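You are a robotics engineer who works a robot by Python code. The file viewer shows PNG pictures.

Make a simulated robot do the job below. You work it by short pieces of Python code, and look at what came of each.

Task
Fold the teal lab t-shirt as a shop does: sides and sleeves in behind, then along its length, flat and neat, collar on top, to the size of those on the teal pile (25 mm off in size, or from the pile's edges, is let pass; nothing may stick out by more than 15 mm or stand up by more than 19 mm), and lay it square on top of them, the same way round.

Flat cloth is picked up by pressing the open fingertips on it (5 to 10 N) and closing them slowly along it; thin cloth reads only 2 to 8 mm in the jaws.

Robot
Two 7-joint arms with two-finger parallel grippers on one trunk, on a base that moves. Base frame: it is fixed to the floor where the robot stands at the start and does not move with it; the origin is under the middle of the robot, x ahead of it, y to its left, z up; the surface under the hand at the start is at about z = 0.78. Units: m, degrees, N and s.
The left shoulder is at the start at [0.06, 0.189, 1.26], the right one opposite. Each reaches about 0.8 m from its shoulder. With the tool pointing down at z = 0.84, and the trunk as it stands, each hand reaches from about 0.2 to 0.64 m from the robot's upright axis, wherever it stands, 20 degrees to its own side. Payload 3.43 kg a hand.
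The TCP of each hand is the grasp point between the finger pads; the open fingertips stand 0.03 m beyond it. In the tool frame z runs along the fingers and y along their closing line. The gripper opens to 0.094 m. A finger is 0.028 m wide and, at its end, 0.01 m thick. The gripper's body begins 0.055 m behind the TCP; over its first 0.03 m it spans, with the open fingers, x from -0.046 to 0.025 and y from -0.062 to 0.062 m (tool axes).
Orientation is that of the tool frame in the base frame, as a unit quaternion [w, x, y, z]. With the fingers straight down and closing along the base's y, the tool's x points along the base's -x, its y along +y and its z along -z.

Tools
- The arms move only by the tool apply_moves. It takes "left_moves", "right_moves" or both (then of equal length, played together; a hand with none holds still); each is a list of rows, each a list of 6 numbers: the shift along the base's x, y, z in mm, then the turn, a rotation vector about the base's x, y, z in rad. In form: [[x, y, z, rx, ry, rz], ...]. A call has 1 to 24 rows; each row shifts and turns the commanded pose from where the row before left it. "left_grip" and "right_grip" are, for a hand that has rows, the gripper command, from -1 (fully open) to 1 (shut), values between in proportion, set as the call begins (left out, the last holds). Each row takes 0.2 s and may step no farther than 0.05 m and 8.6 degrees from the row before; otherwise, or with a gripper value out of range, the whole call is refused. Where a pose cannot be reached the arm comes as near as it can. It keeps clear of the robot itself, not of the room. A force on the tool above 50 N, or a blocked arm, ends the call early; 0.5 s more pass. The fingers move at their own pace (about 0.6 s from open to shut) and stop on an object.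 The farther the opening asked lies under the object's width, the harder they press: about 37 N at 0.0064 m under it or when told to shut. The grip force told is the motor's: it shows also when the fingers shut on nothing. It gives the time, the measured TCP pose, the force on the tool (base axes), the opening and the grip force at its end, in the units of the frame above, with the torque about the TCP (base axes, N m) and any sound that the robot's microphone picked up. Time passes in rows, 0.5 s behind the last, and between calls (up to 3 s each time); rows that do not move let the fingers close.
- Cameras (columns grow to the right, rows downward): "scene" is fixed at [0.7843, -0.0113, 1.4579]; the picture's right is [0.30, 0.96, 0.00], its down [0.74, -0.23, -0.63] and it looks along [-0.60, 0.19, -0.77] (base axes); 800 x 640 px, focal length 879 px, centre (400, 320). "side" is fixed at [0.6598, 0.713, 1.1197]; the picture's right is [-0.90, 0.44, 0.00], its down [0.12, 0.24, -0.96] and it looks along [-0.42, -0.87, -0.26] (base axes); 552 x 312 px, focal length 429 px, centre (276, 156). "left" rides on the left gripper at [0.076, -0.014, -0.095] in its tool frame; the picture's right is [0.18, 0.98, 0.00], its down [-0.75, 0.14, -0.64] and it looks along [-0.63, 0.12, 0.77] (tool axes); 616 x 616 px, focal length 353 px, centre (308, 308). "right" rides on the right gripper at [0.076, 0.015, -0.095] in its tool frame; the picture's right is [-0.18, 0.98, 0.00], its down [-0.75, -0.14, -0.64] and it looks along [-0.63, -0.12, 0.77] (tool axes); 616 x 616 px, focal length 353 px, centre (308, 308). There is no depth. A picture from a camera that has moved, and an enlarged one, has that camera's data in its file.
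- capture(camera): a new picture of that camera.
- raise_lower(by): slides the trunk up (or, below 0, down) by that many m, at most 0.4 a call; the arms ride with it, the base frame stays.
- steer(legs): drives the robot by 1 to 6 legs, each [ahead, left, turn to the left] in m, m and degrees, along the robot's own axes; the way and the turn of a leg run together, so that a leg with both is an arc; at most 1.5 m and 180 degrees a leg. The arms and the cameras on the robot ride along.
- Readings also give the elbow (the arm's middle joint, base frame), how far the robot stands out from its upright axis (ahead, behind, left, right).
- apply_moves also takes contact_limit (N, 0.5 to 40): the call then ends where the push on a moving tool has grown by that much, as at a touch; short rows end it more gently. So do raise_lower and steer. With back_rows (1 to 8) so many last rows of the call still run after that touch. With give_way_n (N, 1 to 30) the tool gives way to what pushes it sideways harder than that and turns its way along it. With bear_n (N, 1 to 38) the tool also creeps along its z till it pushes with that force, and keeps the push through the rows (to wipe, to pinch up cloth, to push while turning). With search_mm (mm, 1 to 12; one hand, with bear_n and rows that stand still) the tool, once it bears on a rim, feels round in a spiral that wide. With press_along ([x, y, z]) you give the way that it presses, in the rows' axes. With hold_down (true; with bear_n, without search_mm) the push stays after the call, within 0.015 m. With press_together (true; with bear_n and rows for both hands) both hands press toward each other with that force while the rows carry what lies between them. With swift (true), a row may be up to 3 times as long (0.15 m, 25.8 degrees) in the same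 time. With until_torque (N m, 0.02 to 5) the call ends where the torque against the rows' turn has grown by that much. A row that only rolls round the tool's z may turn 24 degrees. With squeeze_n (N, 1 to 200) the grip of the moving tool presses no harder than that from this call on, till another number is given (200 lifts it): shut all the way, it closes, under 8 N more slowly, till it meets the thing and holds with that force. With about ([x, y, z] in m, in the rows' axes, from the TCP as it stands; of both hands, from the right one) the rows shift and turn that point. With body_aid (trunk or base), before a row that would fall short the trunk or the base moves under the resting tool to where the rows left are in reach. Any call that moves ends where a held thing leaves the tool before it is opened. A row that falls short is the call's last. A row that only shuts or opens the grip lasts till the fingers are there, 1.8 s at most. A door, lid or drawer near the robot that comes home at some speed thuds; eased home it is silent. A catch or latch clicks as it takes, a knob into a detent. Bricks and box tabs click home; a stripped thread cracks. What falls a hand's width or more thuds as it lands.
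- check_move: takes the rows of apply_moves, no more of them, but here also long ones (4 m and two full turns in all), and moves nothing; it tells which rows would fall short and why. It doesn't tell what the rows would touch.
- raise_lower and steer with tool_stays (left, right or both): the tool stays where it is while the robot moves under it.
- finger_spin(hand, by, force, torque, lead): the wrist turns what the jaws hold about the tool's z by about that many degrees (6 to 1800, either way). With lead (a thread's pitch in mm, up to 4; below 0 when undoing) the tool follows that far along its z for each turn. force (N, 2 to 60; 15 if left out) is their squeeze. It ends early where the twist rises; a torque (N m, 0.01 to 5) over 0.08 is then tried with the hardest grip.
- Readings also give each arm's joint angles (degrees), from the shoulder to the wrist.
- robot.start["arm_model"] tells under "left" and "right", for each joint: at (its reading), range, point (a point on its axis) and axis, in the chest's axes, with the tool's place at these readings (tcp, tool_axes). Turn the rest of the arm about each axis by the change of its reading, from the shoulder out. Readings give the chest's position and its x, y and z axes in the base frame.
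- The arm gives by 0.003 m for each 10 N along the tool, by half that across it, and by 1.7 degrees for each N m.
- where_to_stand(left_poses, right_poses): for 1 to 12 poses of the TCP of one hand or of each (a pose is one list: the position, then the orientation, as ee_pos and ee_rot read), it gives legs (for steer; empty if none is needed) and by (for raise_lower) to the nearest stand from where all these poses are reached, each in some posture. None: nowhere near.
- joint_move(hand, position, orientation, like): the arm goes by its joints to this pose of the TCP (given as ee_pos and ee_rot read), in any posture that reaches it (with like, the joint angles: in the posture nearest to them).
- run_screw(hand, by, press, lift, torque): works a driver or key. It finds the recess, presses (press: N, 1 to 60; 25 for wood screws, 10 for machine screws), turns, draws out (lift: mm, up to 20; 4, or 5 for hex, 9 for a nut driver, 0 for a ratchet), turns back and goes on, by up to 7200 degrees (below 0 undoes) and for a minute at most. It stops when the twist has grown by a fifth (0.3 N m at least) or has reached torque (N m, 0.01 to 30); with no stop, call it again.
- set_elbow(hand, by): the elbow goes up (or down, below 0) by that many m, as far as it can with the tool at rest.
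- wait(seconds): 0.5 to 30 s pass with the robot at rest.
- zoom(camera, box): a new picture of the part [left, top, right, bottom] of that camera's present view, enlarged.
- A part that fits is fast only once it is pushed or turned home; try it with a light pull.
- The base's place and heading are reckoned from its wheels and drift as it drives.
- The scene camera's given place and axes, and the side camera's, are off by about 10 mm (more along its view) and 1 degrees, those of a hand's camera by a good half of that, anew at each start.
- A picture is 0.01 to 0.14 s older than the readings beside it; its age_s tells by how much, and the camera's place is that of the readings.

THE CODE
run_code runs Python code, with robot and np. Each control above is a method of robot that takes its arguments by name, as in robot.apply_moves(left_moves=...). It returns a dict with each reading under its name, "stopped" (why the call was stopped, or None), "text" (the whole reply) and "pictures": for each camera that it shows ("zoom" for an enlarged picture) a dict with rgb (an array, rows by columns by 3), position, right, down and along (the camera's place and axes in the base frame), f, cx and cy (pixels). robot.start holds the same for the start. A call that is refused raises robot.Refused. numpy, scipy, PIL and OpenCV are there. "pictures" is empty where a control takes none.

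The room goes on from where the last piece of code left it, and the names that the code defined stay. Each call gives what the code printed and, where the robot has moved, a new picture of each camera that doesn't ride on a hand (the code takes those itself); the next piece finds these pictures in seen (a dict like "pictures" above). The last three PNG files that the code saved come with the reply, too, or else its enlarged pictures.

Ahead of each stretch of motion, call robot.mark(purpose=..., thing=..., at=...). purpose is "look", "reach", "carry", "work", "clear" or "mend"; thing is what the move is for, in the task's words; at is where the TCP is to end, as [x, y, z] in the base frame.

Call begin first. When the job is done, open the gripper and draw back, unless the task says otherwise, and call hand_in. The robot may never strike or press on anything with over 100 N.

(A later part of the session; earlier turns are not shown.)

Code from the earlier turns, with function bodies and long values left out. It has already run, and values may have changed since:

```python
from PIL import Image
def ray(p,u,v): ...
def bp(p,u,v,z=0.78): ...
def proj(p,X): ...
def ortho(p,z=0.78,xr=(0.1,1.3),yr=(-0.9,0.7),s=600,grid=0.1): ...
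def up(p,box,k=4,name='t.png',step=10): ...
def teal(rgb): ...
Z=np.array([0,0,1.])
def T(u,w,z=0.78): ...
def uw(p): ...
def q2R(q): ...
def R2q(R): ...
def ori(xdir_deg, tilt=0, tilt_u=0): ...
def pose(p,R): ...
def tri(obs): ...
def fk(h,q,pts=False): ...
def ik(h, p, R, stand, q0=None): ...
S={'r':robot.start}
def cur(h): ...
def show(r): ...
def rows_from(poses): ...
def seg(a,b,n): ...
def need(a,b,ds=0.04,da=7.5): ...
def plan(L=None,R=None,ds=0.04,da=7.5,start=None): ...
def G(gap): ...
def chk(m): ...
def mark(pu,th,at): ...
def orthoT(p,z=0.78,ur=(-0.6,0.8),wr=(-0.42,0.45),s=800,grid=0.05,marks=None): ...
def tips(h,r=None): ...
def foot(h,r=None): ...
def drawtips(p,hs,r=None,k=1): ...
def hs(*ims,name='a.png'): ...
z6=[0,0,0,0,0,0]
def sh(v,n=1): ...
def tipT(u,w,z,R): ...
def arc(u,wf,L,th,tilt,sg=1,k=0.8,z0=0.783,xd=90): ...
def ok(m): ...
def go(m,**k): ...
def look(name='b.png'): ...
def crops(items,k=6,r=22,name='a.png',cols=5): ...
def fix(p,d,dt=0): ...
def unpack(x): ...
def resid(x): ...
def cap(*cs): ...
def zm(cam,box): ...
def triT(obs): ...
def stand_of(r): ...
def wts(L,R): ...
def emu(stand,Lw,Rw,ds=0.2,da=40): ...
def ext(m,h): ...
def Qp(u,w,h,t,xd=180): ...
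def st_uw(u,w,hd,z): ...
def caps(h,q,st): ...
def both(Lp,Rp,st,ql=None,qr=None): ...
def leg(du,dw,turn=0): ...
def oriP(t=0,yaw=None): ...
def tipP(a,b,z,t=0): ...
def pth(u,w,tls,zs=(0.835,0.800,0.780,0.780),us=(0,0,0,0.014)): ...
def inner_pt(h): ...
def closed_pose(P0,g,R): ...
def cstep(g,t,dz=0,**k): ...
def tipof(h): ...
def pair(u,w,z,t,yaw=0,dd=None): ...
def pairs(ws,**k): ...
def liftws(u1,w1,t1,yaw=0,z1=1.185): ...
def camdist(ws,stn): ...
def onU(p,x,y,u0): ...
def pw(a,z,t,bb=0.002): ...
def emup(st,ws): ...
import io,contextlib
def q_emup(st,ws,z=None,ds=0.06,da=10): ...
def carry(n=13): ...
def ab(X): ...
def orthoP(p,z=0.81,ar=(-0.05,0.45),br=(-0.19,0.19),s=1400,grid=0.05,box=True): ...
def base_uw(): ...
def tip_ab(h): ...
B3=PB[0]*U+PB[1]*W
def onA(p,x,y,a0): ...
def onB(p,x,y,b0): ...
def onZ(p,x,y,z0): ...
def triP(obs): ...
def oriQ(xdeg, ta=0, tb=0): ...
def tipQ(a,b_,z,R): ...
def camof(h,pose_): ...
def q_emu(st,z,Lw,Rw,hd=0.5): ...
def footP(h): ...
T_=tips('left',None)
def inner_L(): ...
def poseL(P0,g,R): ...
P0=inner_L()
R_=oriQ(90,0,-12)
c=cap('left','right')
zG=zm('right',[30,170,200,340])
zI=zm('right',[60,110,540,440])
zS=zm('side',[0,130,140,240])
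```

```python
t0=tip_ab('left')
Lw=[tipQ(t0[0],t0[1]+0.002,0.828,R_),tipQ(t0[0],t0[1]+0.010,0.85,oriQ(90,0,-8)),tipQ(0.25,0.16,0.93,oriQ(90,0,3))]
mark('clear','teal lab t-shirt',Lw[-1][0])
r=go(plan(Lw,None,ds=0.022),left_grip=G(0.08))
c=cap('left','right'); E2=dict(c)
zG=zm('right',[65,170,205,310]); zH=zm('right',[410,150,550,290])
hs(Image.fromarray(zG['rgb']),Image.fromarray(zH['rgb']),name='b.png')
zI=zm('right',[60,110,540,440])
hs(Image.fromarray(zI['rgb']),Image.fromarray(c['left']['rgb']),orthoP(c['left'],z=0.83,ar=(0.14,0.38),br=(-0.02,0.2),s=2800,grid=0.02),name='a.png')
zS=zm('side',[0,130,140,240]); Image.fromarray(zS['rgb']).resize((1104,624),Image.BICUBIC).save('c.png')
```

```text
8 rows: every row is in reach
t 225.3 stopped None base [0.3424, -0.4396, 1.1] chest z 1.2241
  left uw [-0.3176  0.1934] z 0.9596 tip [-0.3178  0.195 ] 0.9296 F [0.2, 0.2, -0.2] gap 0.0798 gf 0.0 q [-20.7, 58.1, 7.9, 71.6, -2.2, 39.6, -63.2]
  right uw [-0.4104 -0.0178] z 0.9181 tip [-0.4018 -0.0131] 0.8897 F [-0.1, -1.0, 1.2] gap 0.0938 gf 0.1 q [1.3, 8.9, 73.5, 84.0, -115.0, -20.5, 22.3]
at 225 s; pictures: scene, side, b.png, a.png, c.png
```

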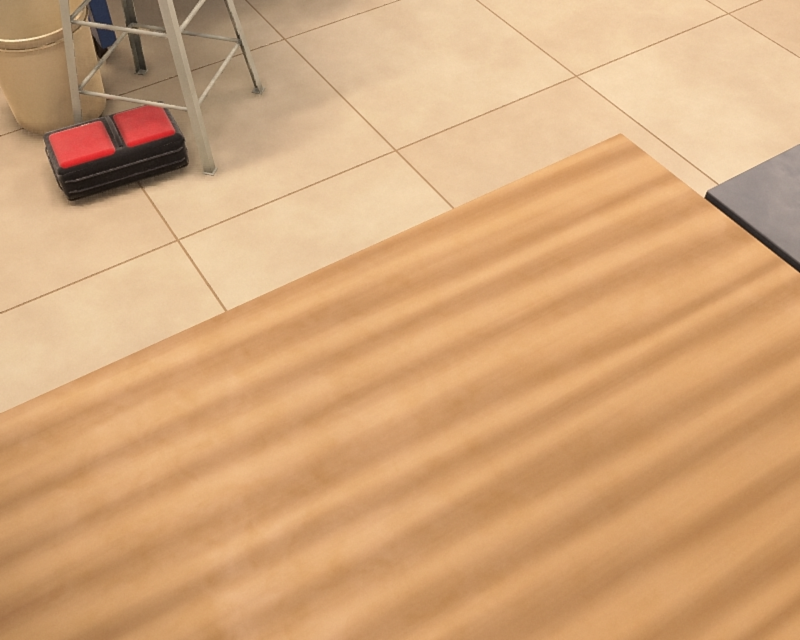

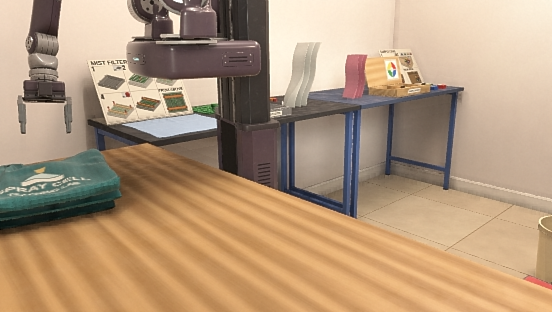

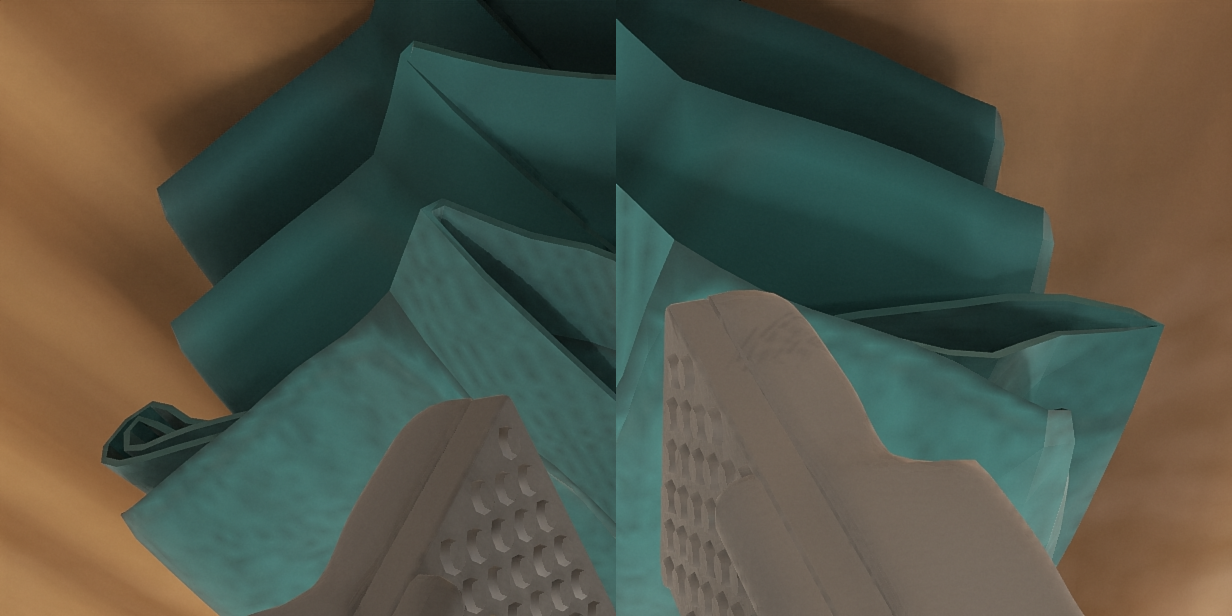

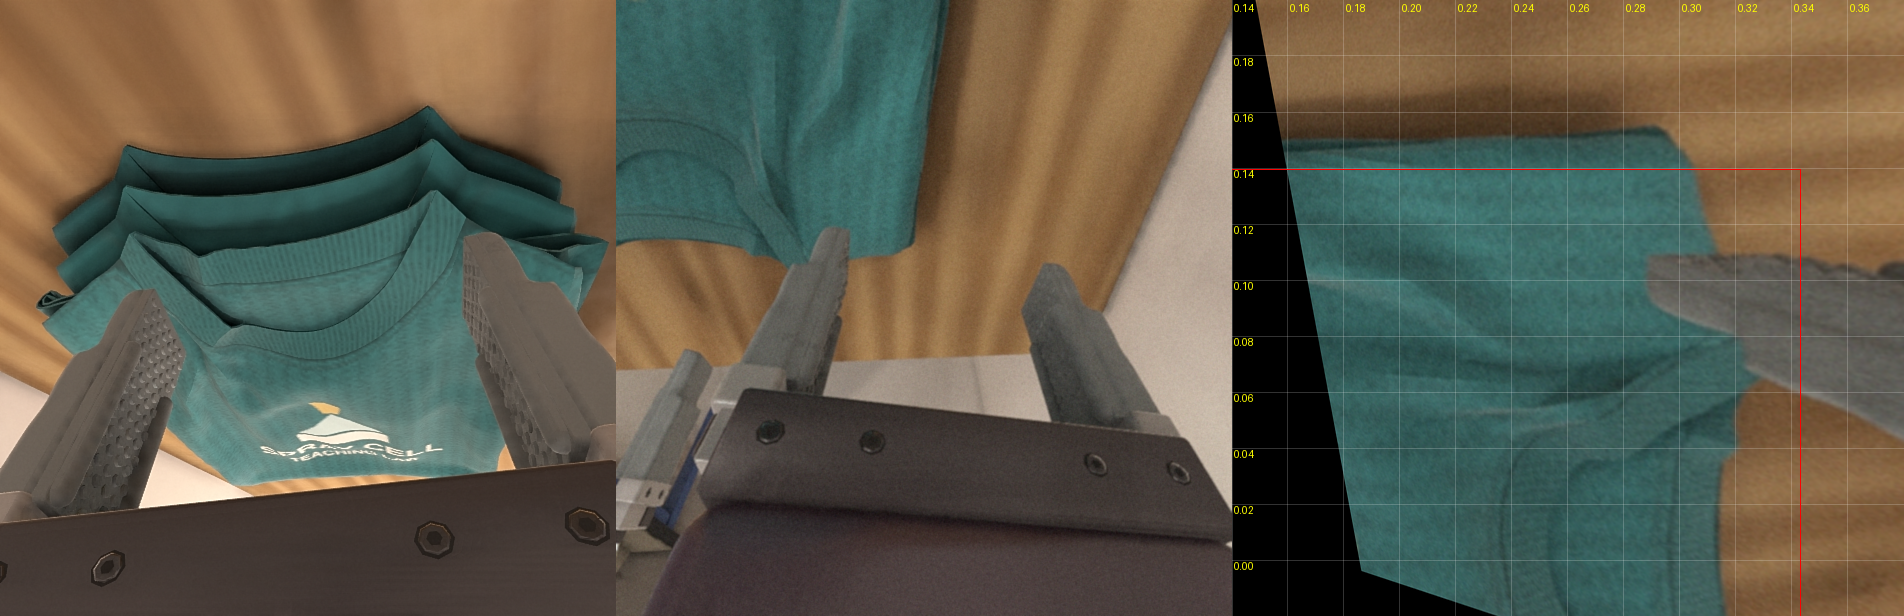

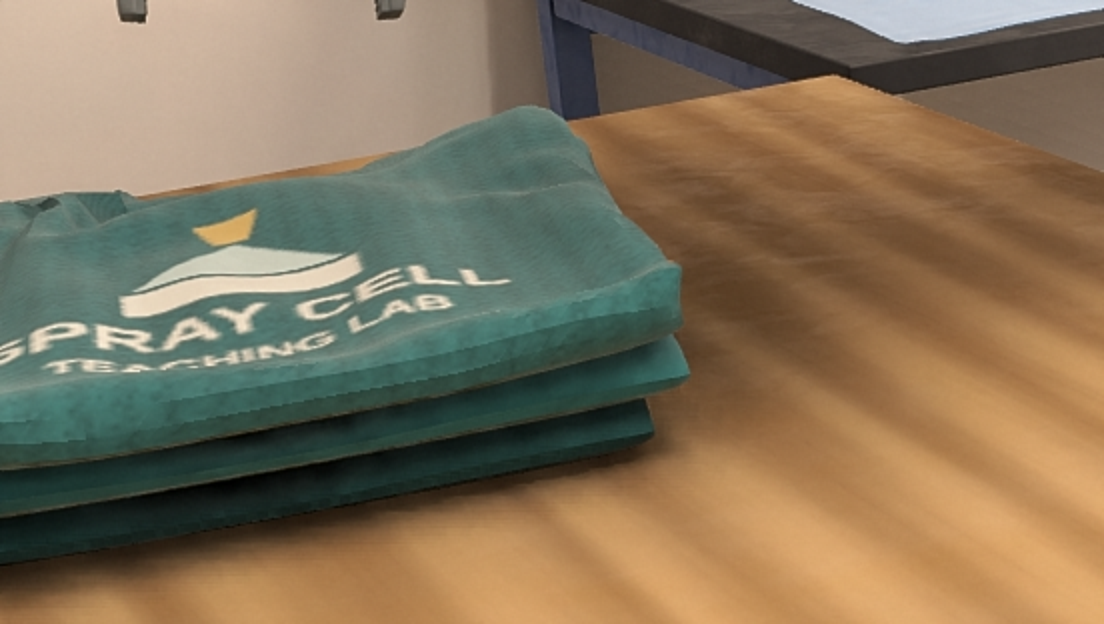

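```python
print('pile top far',onZ(zG,173,328,0.806),'near',onZ(zH,433,215,0.805))
print('hem far',onA(zG,103,458,0.301),'shoulder far',onA(zG,122,516,0.30))
print('hem near',onZ(zH,547,325,0.824),'shoulder near',onZ(zH,456,412,0.838))
for xy in [(430,296),(300,311),(380,357),(440,335)]: print(xy,onA(zH,*xy,0.314))
b=S['r']['robot x, y, heading']; stn=(b[0],b[1],b[2],S['r']['chest position'][2])
RP=oriQ(90,15,10)
Lw=[tipQ(0.278,-0.13,0.87,RP),tipQ(0.278,-0.13,0.825,RP),tipQ(0.26,-0.12,0.87,RP),tipQ(0.21,-0.105,0.895,oriQ(90,25,10))]
RR=oriQ(270,-20,6)
Rw=[tipQ(0.38,-0.06,0.89,RR)]*4
print(ok(plan(Lw,Rw,ds=0.05,da=8)))
Rw2=[tipQ(0.32,-0.105,0.86,RR),tipQ(0.288,-0.105,0.818,RR),tipQ(0.288,-0.07,0.818,RR)]
print(ok(plan(Lw+[Lw[-1]]*3,Rw+Rw2,ds=0.08,da=15)))
both(Lw[1],Rw[0],stn,ql=S['r']['left_joint angles'],qr=S['r']['right_joint angles']); both(Lw[-1],Rw2[1],stn,ql=S['r']['left_joint angles'],qr=S['r']['right_joint angles'])
```

```text
pile top far [0.3152 0.1404 0.806 ] near [ 0.3123 -0.141   0.805 ]
hem far [0.3009 0.1601 0.8211] shoulder far [0.3    0.1518 0.8336]
hem near [ 0.3088 -0.1515  0.824 ] shoulder near [ 0.3097 -0.1368  0.838 ]
(430, 296) [ 0.3139 -0.1365  0.8214]
(300, 311) [ 0.314  -0.1203  0.8216]
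(380, 357) [ 0.314  -0.1282  0.8311]
(440, 335) [ 0.3139 -0.1361  0.8284]
10 rows: left hand would fall short: row 6, 7 (row 6: joint 3, 7 at its end (1 is at the shoulder); short by 0.014 m and 1.0 degrees; another posture of the arm reaches the last pose; with body_aid the robot looks for a place from which the rows are in reach)
False
11 rows: left hand would fall short: row 4, 5, 6, 7, 8, 9, 10, 11 (row 4: joint 3 at its end (1 is at the shoulder); short by 0.026 m and 2.0 degrees; another posture of the arm reaches the last pose; with body_aid the robot looks for a place from which the rows are in reach)
False
  L [-48.  42.  45. 109.  -2. -33. -35.] 0.0 R [   6.    4.   80.   85. -113.  -22.   16.] 0.0 min dist 0.143
  L [ -19.  -14.   93.   92.  107.   20. -170.] 17.3 R [-17.  11.  93.  75. -63. -20. -13.] 0.0 min dist 0.101
at 225 s; pictures: scene, side
```

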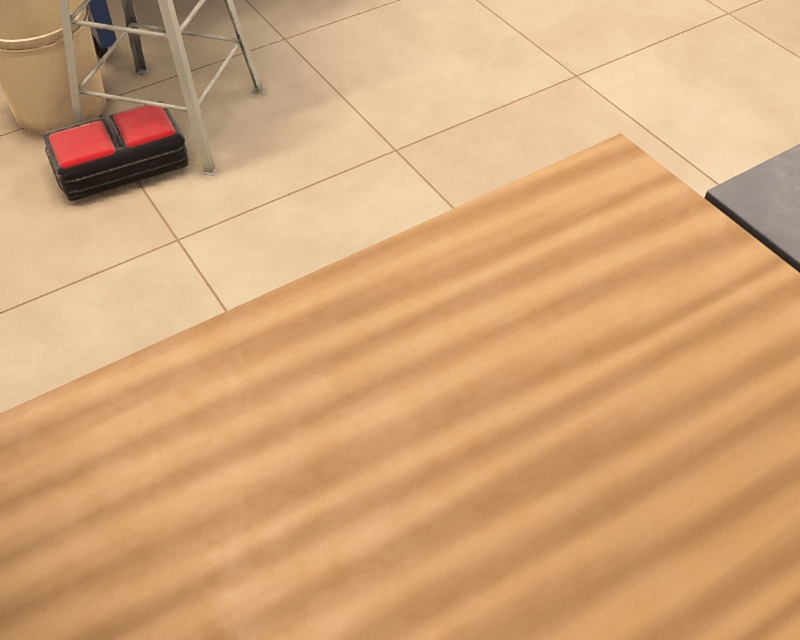

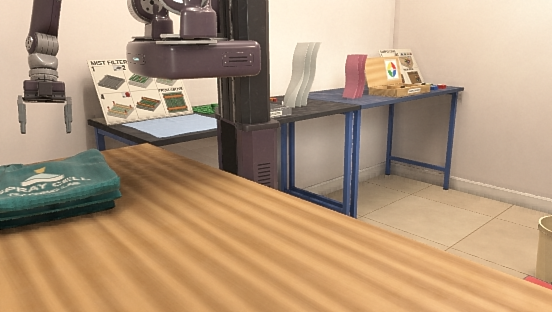

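```python
zc=S['r']['chest position'][2]
RR=oriQ(270,-18,6)
def trial(st,RP,RP2,z=zc):
    Lw=[tipQ(0.278,-0.13,0.87,RP),tipQ(0.278,-0.13,0.825,RP),tipQ(0.26,-0.12,0.87,RP),tipQ(0.21,-0.105,0.895,RP2)]
    Rw=[tipQ(0.39,-0.08,0.89,RR)]*4; Rw2=[tipQ(0.32,-0.105,0.86,RR),tipQ(0.288,-0.105,0.818,RR),tipQ(0.288,-0.07,0.818,RR)]
    f=io.StringIO()
    with contextlib.redirect_stdout(f):
        o=emu(st_uw(st[0],st[1],1.1,z),Lw+[Lw[-1]]*3,Rw+Rw2,ds=0.04,da=8)
        both(Lw[1],Rw[0],st_uw(st[0],st[1],1.1,z),ql=[-25,60,8,75,0,20,-63],qr=S['r']['right_joint angles'])
        both(Lw[-1],Rw2[1],st_uw(st[0],st[1],1.1,z),ql=[-25,60,8,75,0,20,-63],qr=S['r']['right_joint angles'])
    t=f.getvalue().split('\n'); return ('ok' if o else t[0][:150])+'\n'+'\n'.join(t[1:3])
for st in [(-0.19,-0.47),(-0.12,-0.46),(-0.12,-0.52),(-0.19,-0.53)]:
    for RP,RP2 in [(oriQ(90,8,10),oriQ(90,15,10))]:
        print(st,trial(st,RP,RP2))
```

```text
(-0.19, -0.47) ok
  L [-30.  52.  25. 101.  -5. -11. -50.] 0.0 R [  -0.   28.   55.   75. -132.  -25.   42.] 0.0 min dist 0.133
  L [ -12.    4.   85.   66.   48.   15. -117.] 0.0 R [ -17.   37.   62.   65. -109.  -17.   34.] 0.0 min dist 0.099
(-0.12, -0.46) ok
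  L [-38.  60.  14.  97.  16.  -3. -63.] 0.0 R [  10.   30.   54.   71. -139.  -30.   40.] 0.0 min dist 0.139
  L [ -24.   13.   76.   66.   42.   12. -100.] 0.0 R [  -5.   36.   63.   65. -115.  -20.   29.] 0.0 min dist 0.097
(-0.12, -0.52) ok
  L [-32.  61.  17.  84.   6.   5. -59.] 0.0 R [   7.   41.   46.   61. -146.  -35.   51.] 0.0 min dist 0.127
  L [ -18.   29.   55.   69.   40.   15. -104.] 0.0 R [  -7.   49.   47.   62. -129.  -23.   46.] 0.0 min dist 0.098
(-0.19, -0.53) ok
  L [-23.  41.  52.  69.  23.   6. -84.] 0.0 R [  -2.   39.   46.   64. -143.  -31.   56.] 0.0 min dist 0.137
  L [  -8.   22.   65.   68.   45.   17. -119.] 0.0 R [ -16.   51.   44.   63. -127.  -20.   53.] 0.0 min dist 0.105
at 225 s; pictures: scene, side
```

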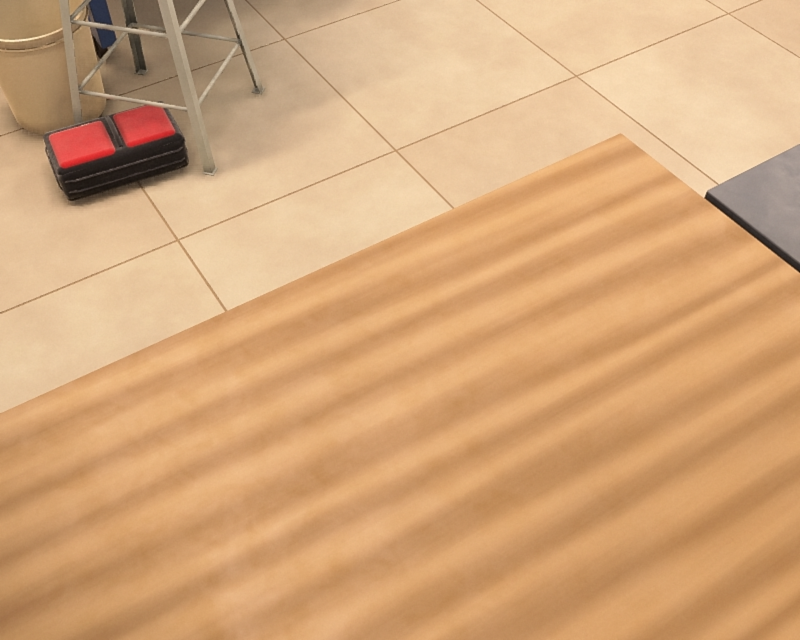

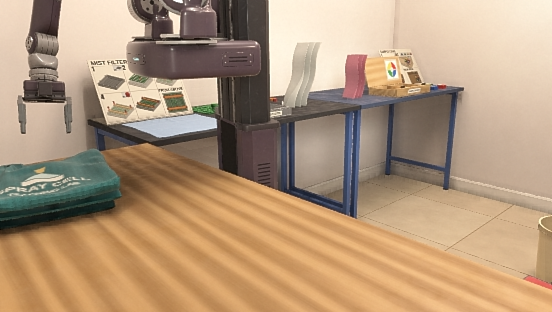

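```python
RP=oriQ(90,8,10)
mark('mend','teal lab t-shirt',tipQ(0.278,-0.13,0.83,RP)[0])
r=show(robot.steer(legs=[leg(*(np.array([-0.185,-0.47])-base_uw()))]))
print(base_uw(),tip_ab('left'),tip_ab('right'))
c=cap('left','right'); E3=dict(c)
zH=zm('right',[130,90,400,360])
hs(Image.fromarray(c['left']['rgb']),Image.fromarray(c['right']['rgb']),name='b.png')
Image.fromarray(zH['rgb']).resize((924,924),Image.BICUBIC).save('a.png')
```

```text
t 226.7 stopped None base [0.2094, -0.4663, 1.5] chest z 1.224
  left uw [-0.3082  0.0592] z 0.9573 tip [-0.3084  0.0607] 0.9273 F [0.5, 0.1, -0.6] gap 0.0798 gf 0.1 q [-20.7, 58.3, 7.8, 71.2, -2.2, 40.0, -63.2]
  right uw [-0.4011 -0.1519] z 0.9166 tip [-0.3925 -0.1473] 0.8882 F [0.6, -1.2, 1.3] gap 0.0938 gf 0.1 q [1.3, 9.2, 73.3, 83.9, -115.1, -20.5, 22.5]
[-0.1828 -0.4696] [0.2641 0.0254 0.9273] [ 0.3837 -0.1645  0.8882]
at 227 s; pictures: scene, side, b.png, a.png
```

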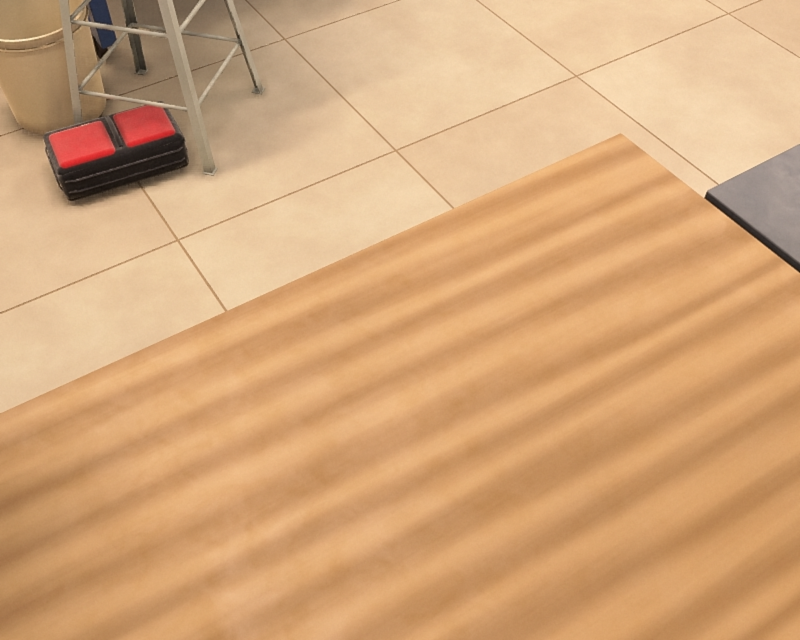

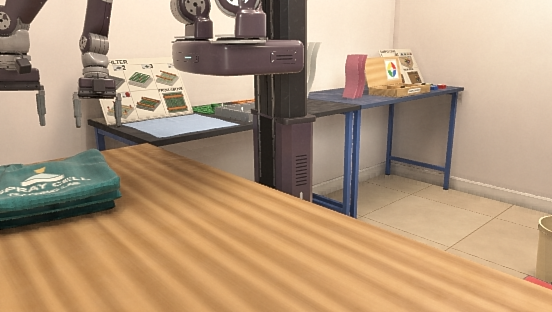

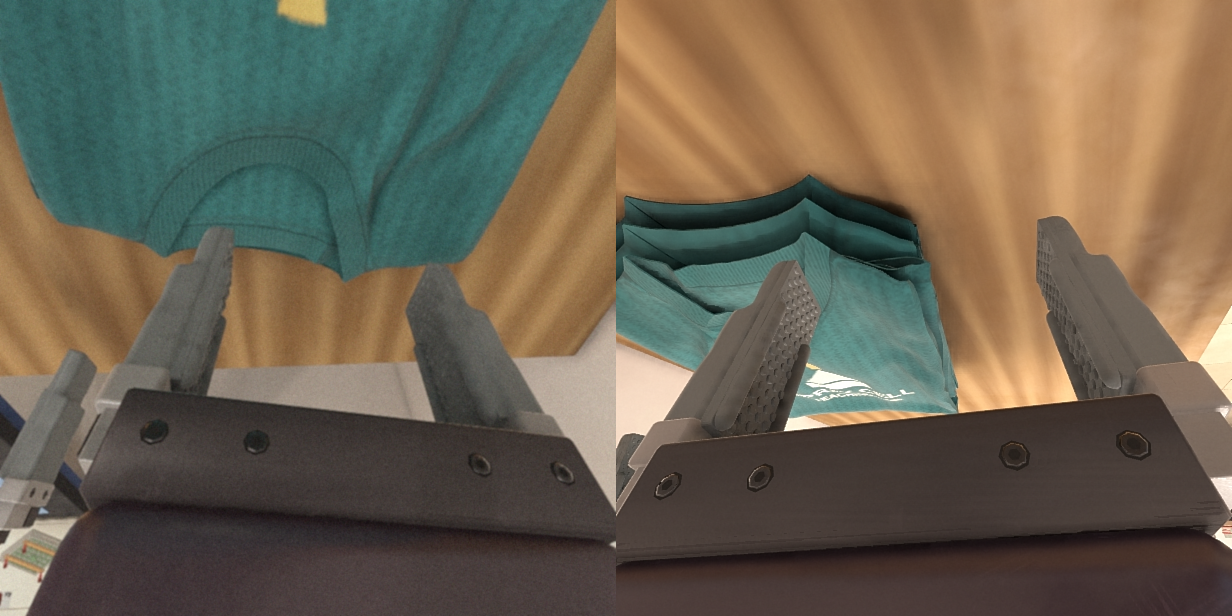

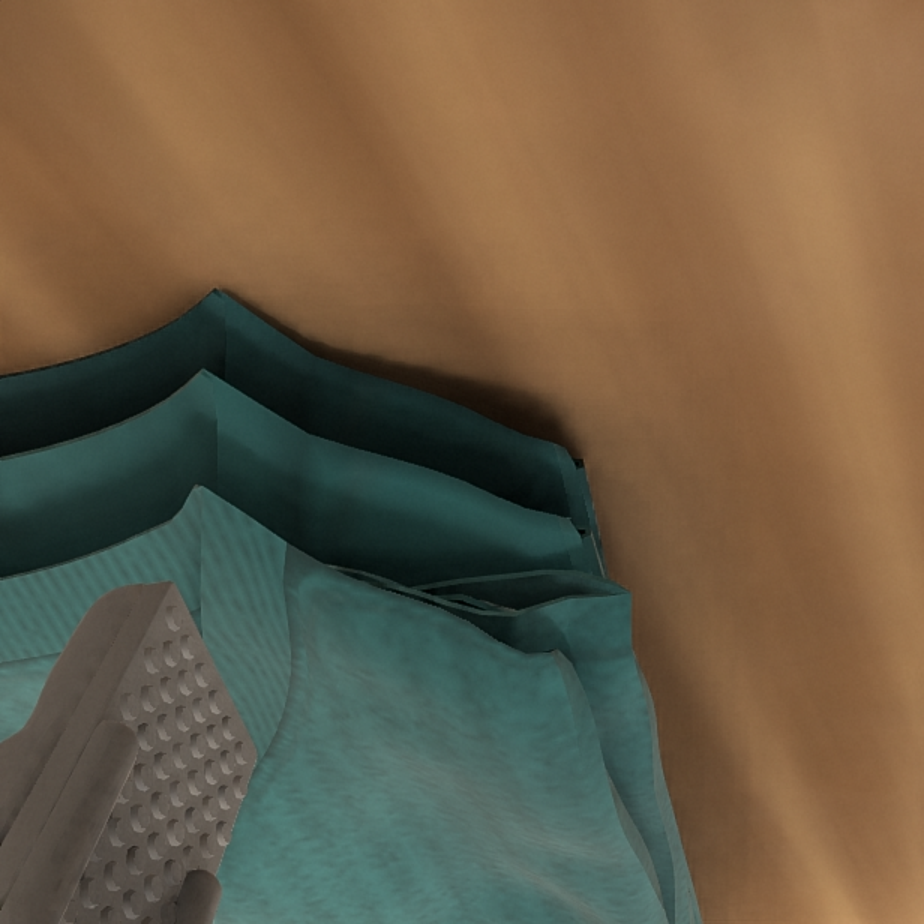

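```python
zH2=zm('right',[210,215,330,335]); Image.fromarray(zH2['rgb']).resize((1232,1232),Image.BICUBIC).save('a.png')
hs(orthoP(c['left'],z=0.835,ar=(0.14,0.38),br=(-0.19,0.19),s=2200,grid=0.02),orthoP(c['right'],z=0.83,ar=(0.0,0.38),br=(-0.19,0.19),s=2200,grid=0.02),name='b.png')
zH_old=None
print('hem corner',triP([(c['right'],314.5,263),(E2['right'],410+547*140/616,150+325*140/616)]))
print('shoulder corner',triP([(c['right'],293,281),(E2['right'],410+445*140/616,150+410*140/616)]))
print('pile corner',triP([(c['right'],296.5,241),(E2['right'],410+427*140/616,150+209*140/616)]))
print('near tip',triP([(c['right'],188,232),(c['left'],160,258)]))
```

```text
hem corner (array([ 0.3081, -0.1517,  0.8238]), [0.0002, 0.0002])
shoulder corner (array([ 0.3069, -0.1367,  0.836 ]), [0.0007, 0.0007])
pile corner (array([ 0.3145, -0.1393,  0.8069]), [0.0007, 0.0007])
near tip (array([ 0.3436, -0.0776,  0.8181]), [0.0036, 0.0036])
at 227 s; pictures: a.png, b.png
```

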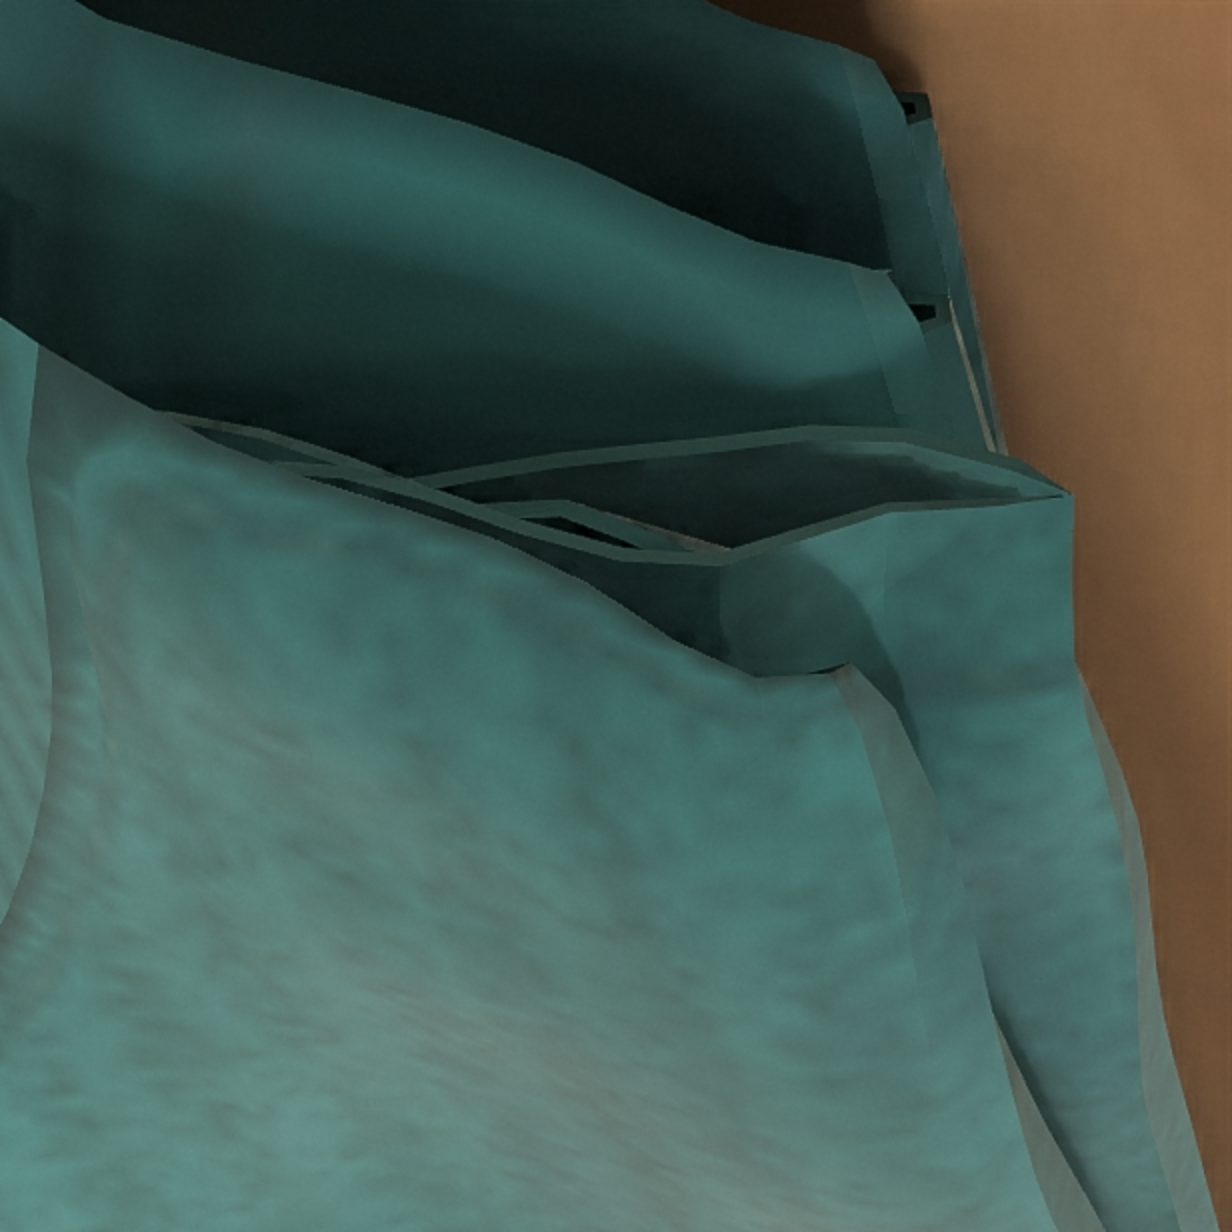

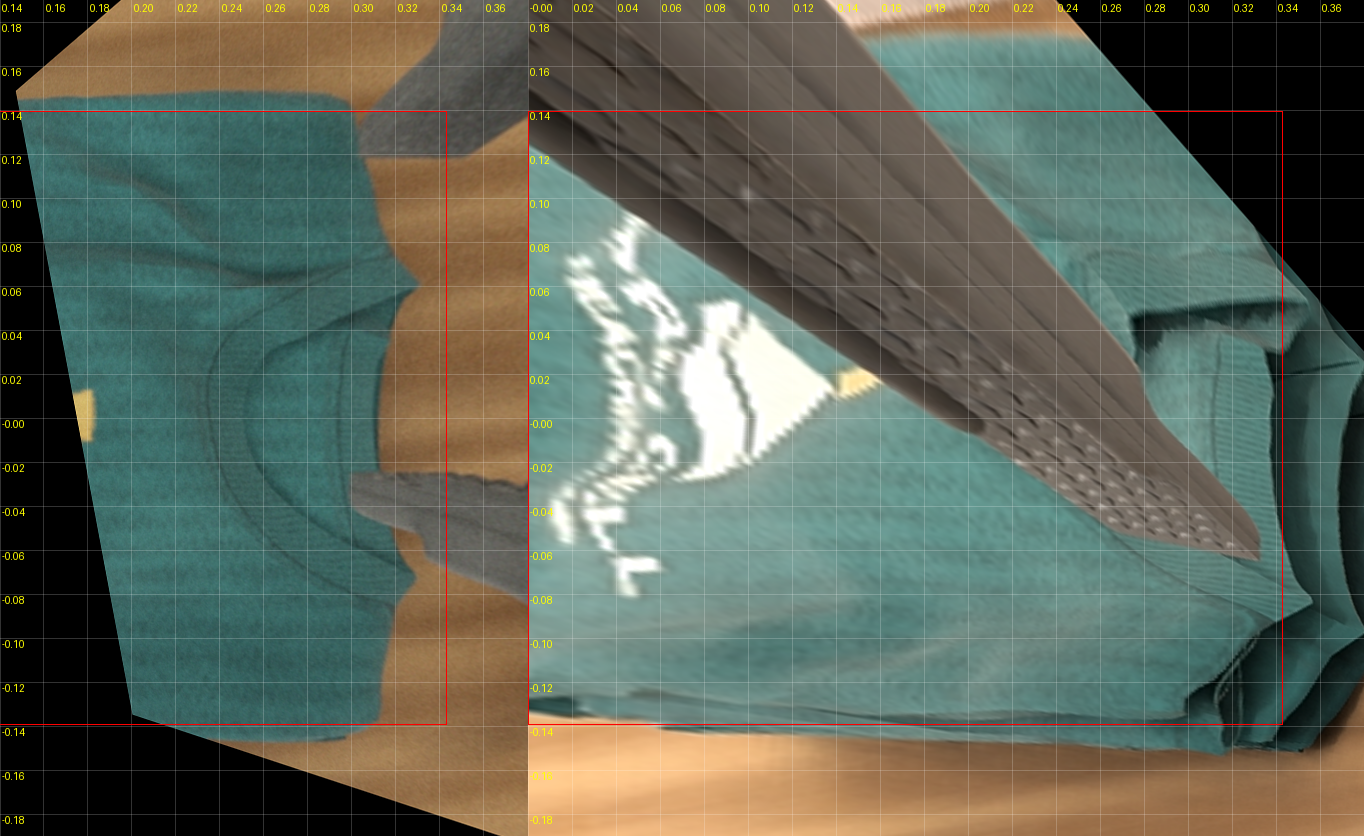

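```python
m=plan([tipQ(0.272,-0.07,0.91,oriQ(90,5,7)),tipQ(0.28,-0.128,0.862,RP)],None,ds=0.035)
r=go(m,left_grip=G(0.032))
c=cap('left','right')
print(np.round([[np.r_[ab(x),x[2]] for x in f] for f in tips('left',None)],3).tolist())
zH2=zm('right',[180,190,380,390])
hs(Image.fromarray(c['left']['rgb']),Image.fromarray(zH2['rgb']),name='b.png')
hs(orthoP(c['left'],z=0.837,ar=(0.18,0.36),br=(-0.19,-0.03),s=4000,grid=0.01),name='a.png'); print(ab(np.array(c['left']['position'])),c['left']['position'][2])
```

```text
6 rows: every row is in reach
t 228.5 stopped None base [0.2093, -0.4664, 1.5] chest z 1.2241
  left uw [-0.2919 -0.1016] z 0.8931 tip [-0.2969 -0.097 ] 0.8639 F [0.2, 0.0, -0.1] gap 0.0318 gf 0.1 q [-31.4, 28.0, 55.6, 82.3, 17.9, 0.9, -71.3]
  right uw [-0.4012 -0.1549] z 0.9177 tip [-0.3926 -0.1502] 0.8893 F [0.0, -1.0, 1.6] gap 0.0938 gf 0.0 q [1.3, 9.3, 73.3, 83.9, -115.1, -20.5, 22.5]
[[[0.295, -0.148, 0.863], [0.267, -0.148, 0.859], [0.268, -0.157, 0.857], [0.295, -0.157, 0.861]], [[0.294, -0.116, 0.869], [0.266, -0.116, 0.865], [0.266, -0.106, 0.867], [0.294, -0.106, 0.87]]]
[ 0.1784 -0.1789] 0.9720782489265913
at 228 s; pictures: scene, side, b.png, a.png
```

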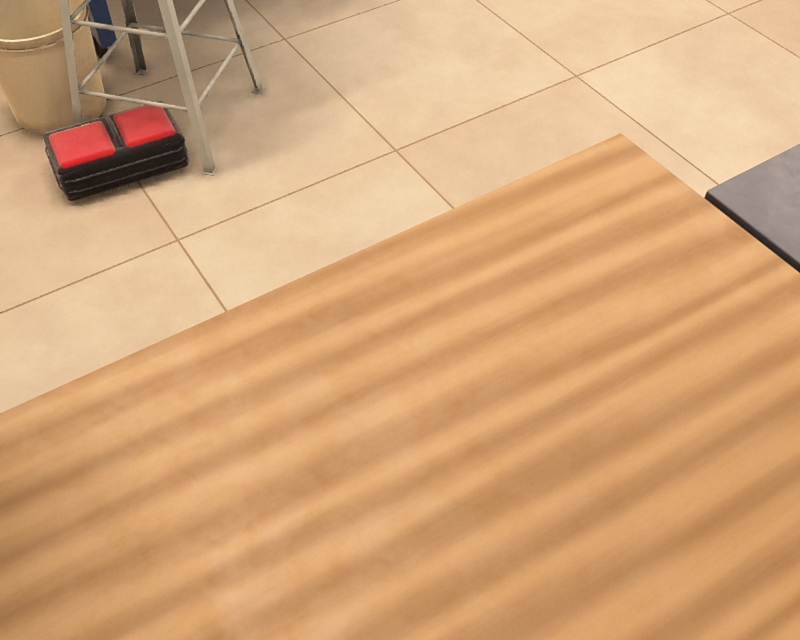

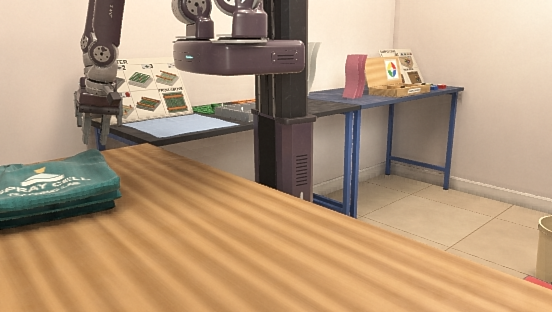

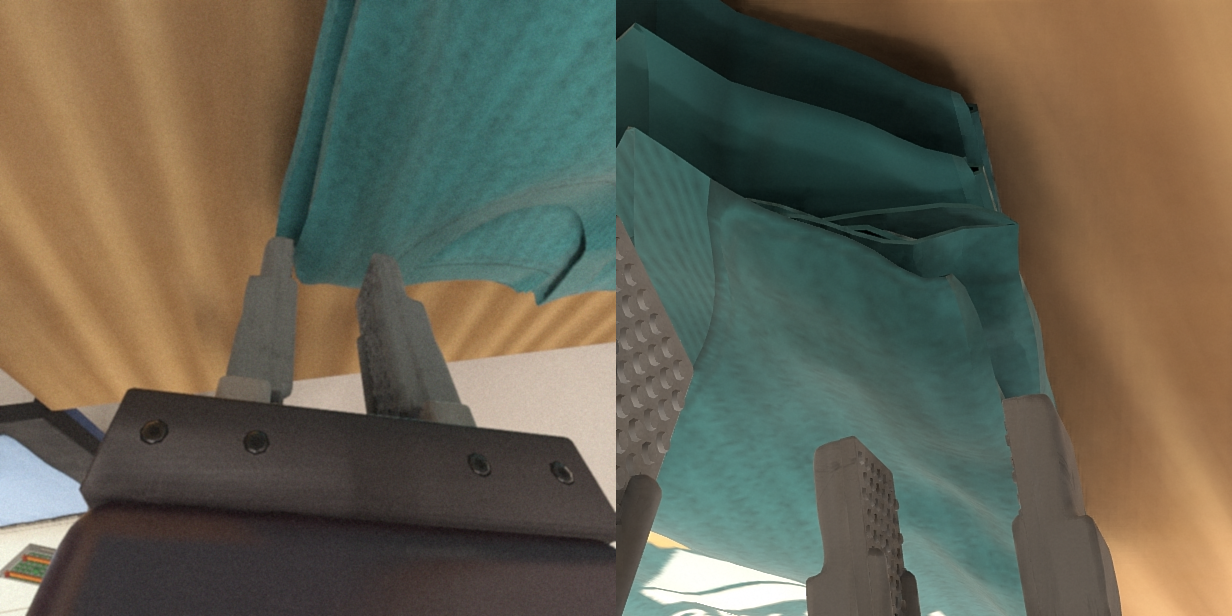

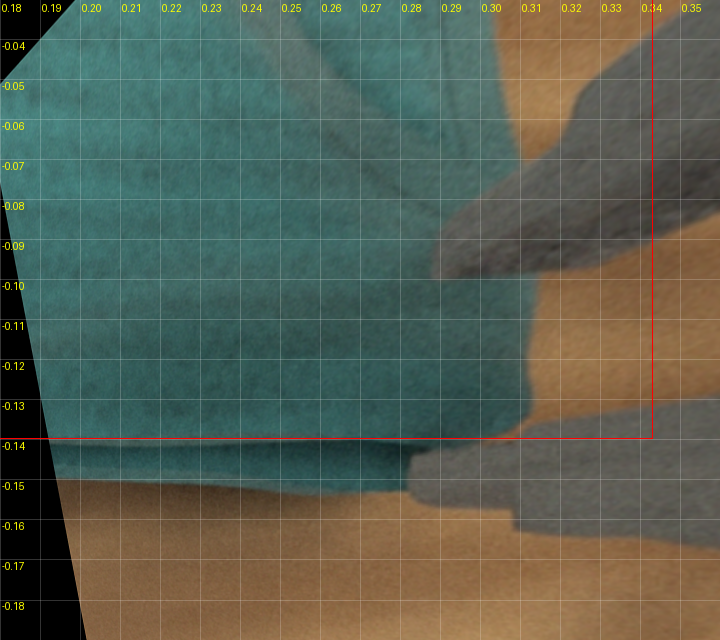

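```python
r=go(plan([tipQ(0.283,-0.1295,0.845,RP),tipQ(0.283,-0.1295,0.8305,RP)],None,ds=0.008),contact_limit=2)
c=cap('left','right')
print(np.round([[np.r_[ab(x),x[2]] for x in f] for f in tips('left',None)],3).tolist())
zH2=zm('right',[210,215,350,355]); zl=zm('left',[230,150,450,370])
hs(Image.fromarray(zl['rgb']),Image.fromarray(zH2['rgb']),name='b.png')
```

```text
5 rows: every row is in reach
t 230.2 stopped None base [0.2093, -0.4664, 1.5] chest z 1.2241
  left uw [-0.295  -0.0991] z 0.86 tip [-0.2998 -0.0947] 0.8307 F [0.2, 0.0, 0.5] gap 0.0318 gf 0.0 q [-31.4, 32.7, 60.1, 73.3, 18.6, 1.4, -72.0]
  right uw [-0.4012 -0.1551] z 0.9178 tip [-0.3926 -0.1504] 0.8894 F [0.1, -0.8, 1.5] gap 0.0938 gf 0.1 q [1.3, 9.2, 73.4, 84.0, -115.1, -20.5, 22.4]
[[[0.297, -0.145, 0.83], [0.27, -0.145, 0.826], [0.27, -0.155, 0.824], [0.298, -0.155, 0.828]], [[0.297, -0.113, 0.835], [0.269, -0.114, 0.831], [0.269, -0.104, 0.833], [0.296, -0.104, 0.837]]]
at 230 s; pictures: scene, side, b.png
```

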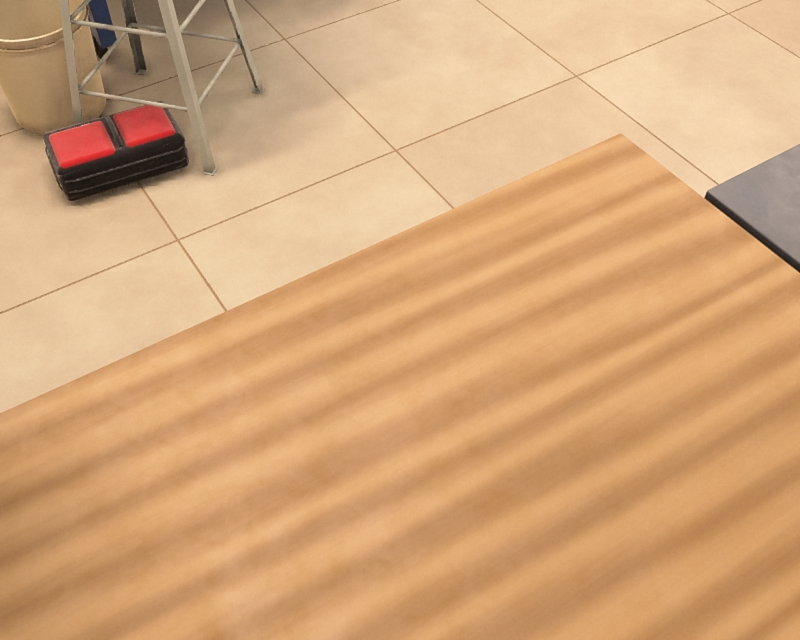

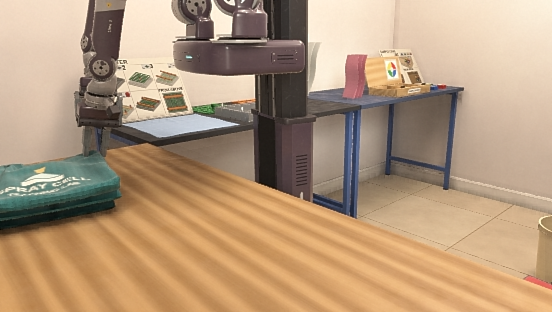

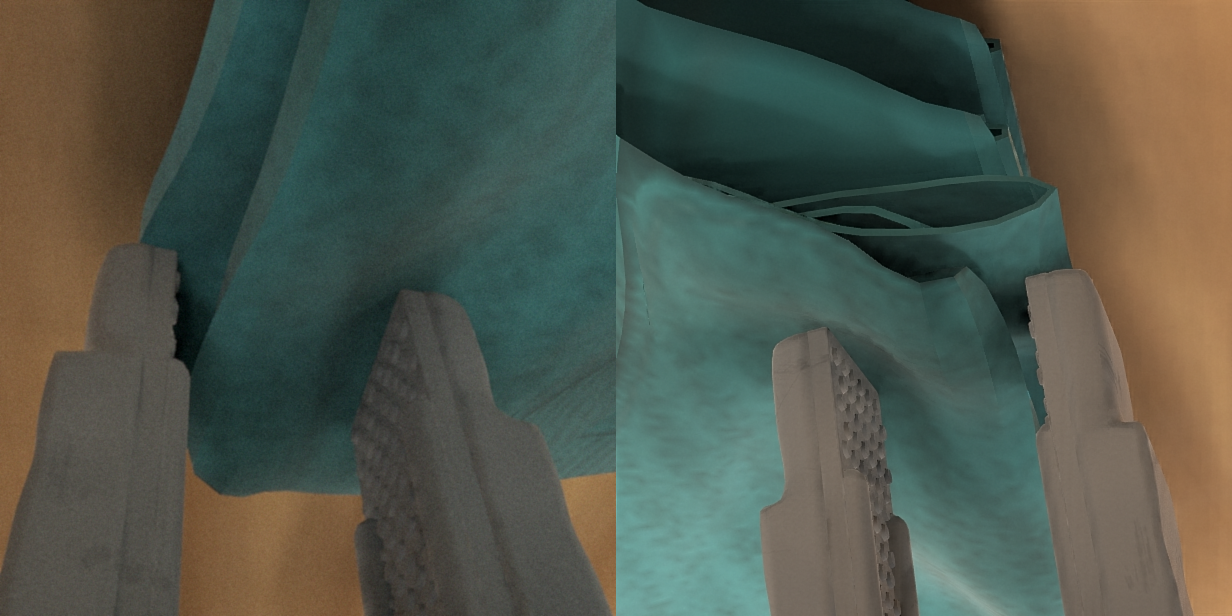

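```python
r=go({'left_moves':sh(-0.0015*Z)},left_grip=G(0.017))
c=cap('left','right')
zH2=zm('right',[210,215,350,355]); zl=zm('left',[230,150,450,370])
hs(Image.fromarray(zl['rgb']),Image.fromarray(zH2['rgb']),name='b.png')
```

```text
1 rows: every row is in reach
t 231.1 stopped None base [0.2093, -0.4664, 1.5] chest z 1.2241
  left uw [-0.295  -0.0995] z 0.8588 tip [-0.2998 -0.0952] 0.8295 F [-0.1, 0.2, 1.2] gap 0.0171 gf 0.3 q [-31.4, 32.9, 60.4, 72.7, 18.4, 1.6, -72.2]
  right uw [-0.4012 -0.1552] z 0.9178 tip [-0.3926 -0.1505] 0.8894 F [0.0, -1.0, 1.5] gap 0.0938 gf 0.1 q [1.3, 9.2, 73.4, 83.9, -115.1, -20.5, 22.4]
at 231 s; pictures: scene, side, b.png
```

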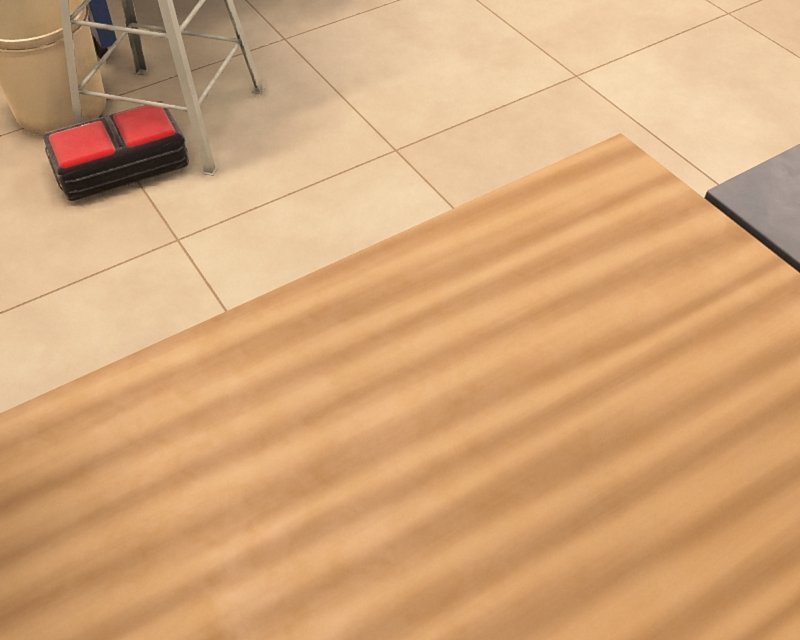

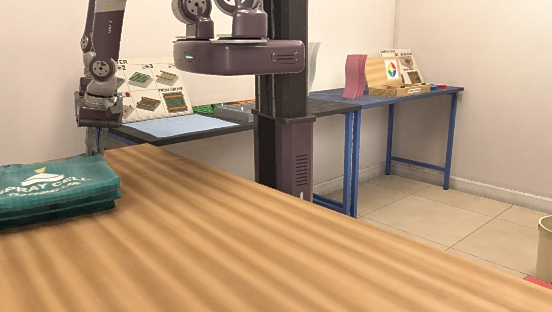

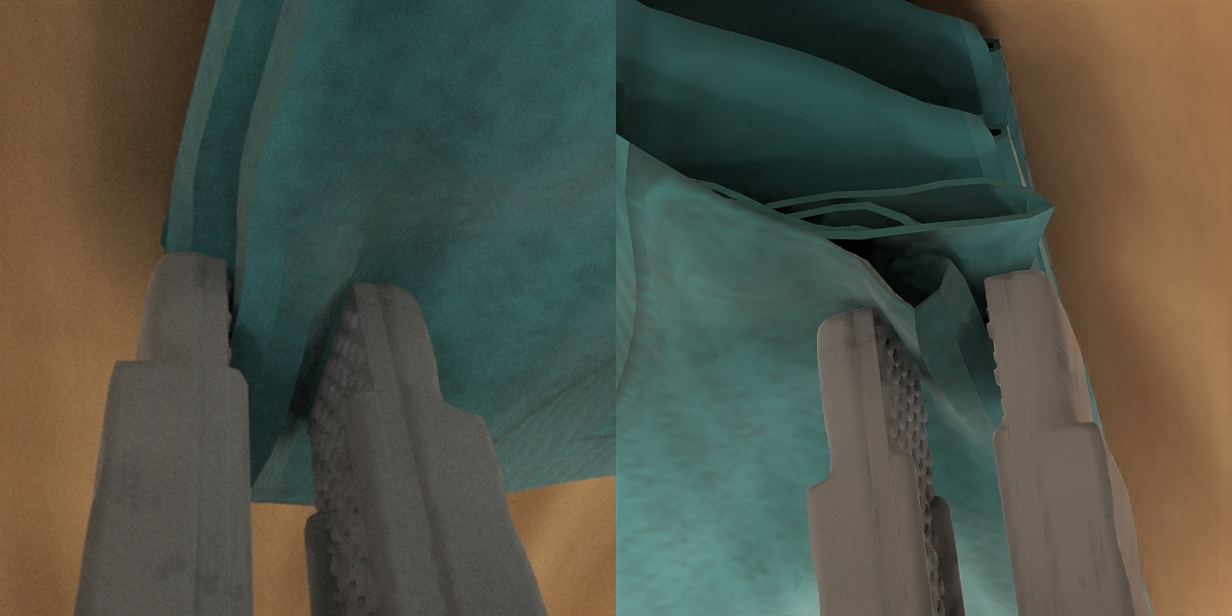

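```python
r=go({'left_moves':sh(0.001*Z)+[z6]*3},left_grip=1,squeeze_n=20)
GP=tip_ab('left'); print(GP)
r=go(plan([tipQ(GP[0]-0.003,GP[1]+0.001,GP[2]+0.016,RP)],None,ds=0.008))
c=cap('left','right')
zH2=zm('right',[210,215,350,355]); zl=zm('left',[230,150,450,370])
hs(Image.fromarray(zl['rgb']),Image.fromarray(zH2['rgb']),name='b.png')
```

```text
4 rows: every row is in reach
t 232.4 stopped None base [0.2093, -0.4664, 1.5] chest z 1.2242
  left uw [-0.2947 -0.0989] z 0.8598 tip [-0.2997 -0.0946] 0.8305 F [0.4, 0.8, 2.8] gap 0.0046 gf 14.2 q [-31.2, 31.6, 62.6, 71.1, 18.8, 2.2, -72.6]
  right uw [-0.4011 -0.1551] z 0.9178 tip [-0.3925 -0.1504] 0.8894 F [0.5, -1.4, 1.2] gap 0.0938 gf 0.0 q [1.3, 9.2, 73.4, 83.9, -115.1, -20.5, 22.4]
[ 0.283  -0.129   0.8305]
3 rows: every row is in reach
t 233.3 stopped None base [0.2093, -0.4664, 1.5] chest z 1.2241
  left uw [-0.2915 -0.0975] z 0.8752 tip [-0.2964 -0.0933] 0.8459 F [0.6, 0.0, -0.1] gap 0.0038 gf 19.8 q [-30.7, 29.0, 61.0, 74.9, 17.7, 2.6, -72.0]
  right uw [-0.4011 -0.1551] z 0.9179 tip [-0.3925 -0.1504] 0.8895 F [0.2, -1.0, 1.6] gap 0.0938 gf 0.1 q [1.3, 9.2, 73.4, 84.0, -115.1, -20.5, 22.4]
at 233 s; pictures: scene, side, b.png
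```

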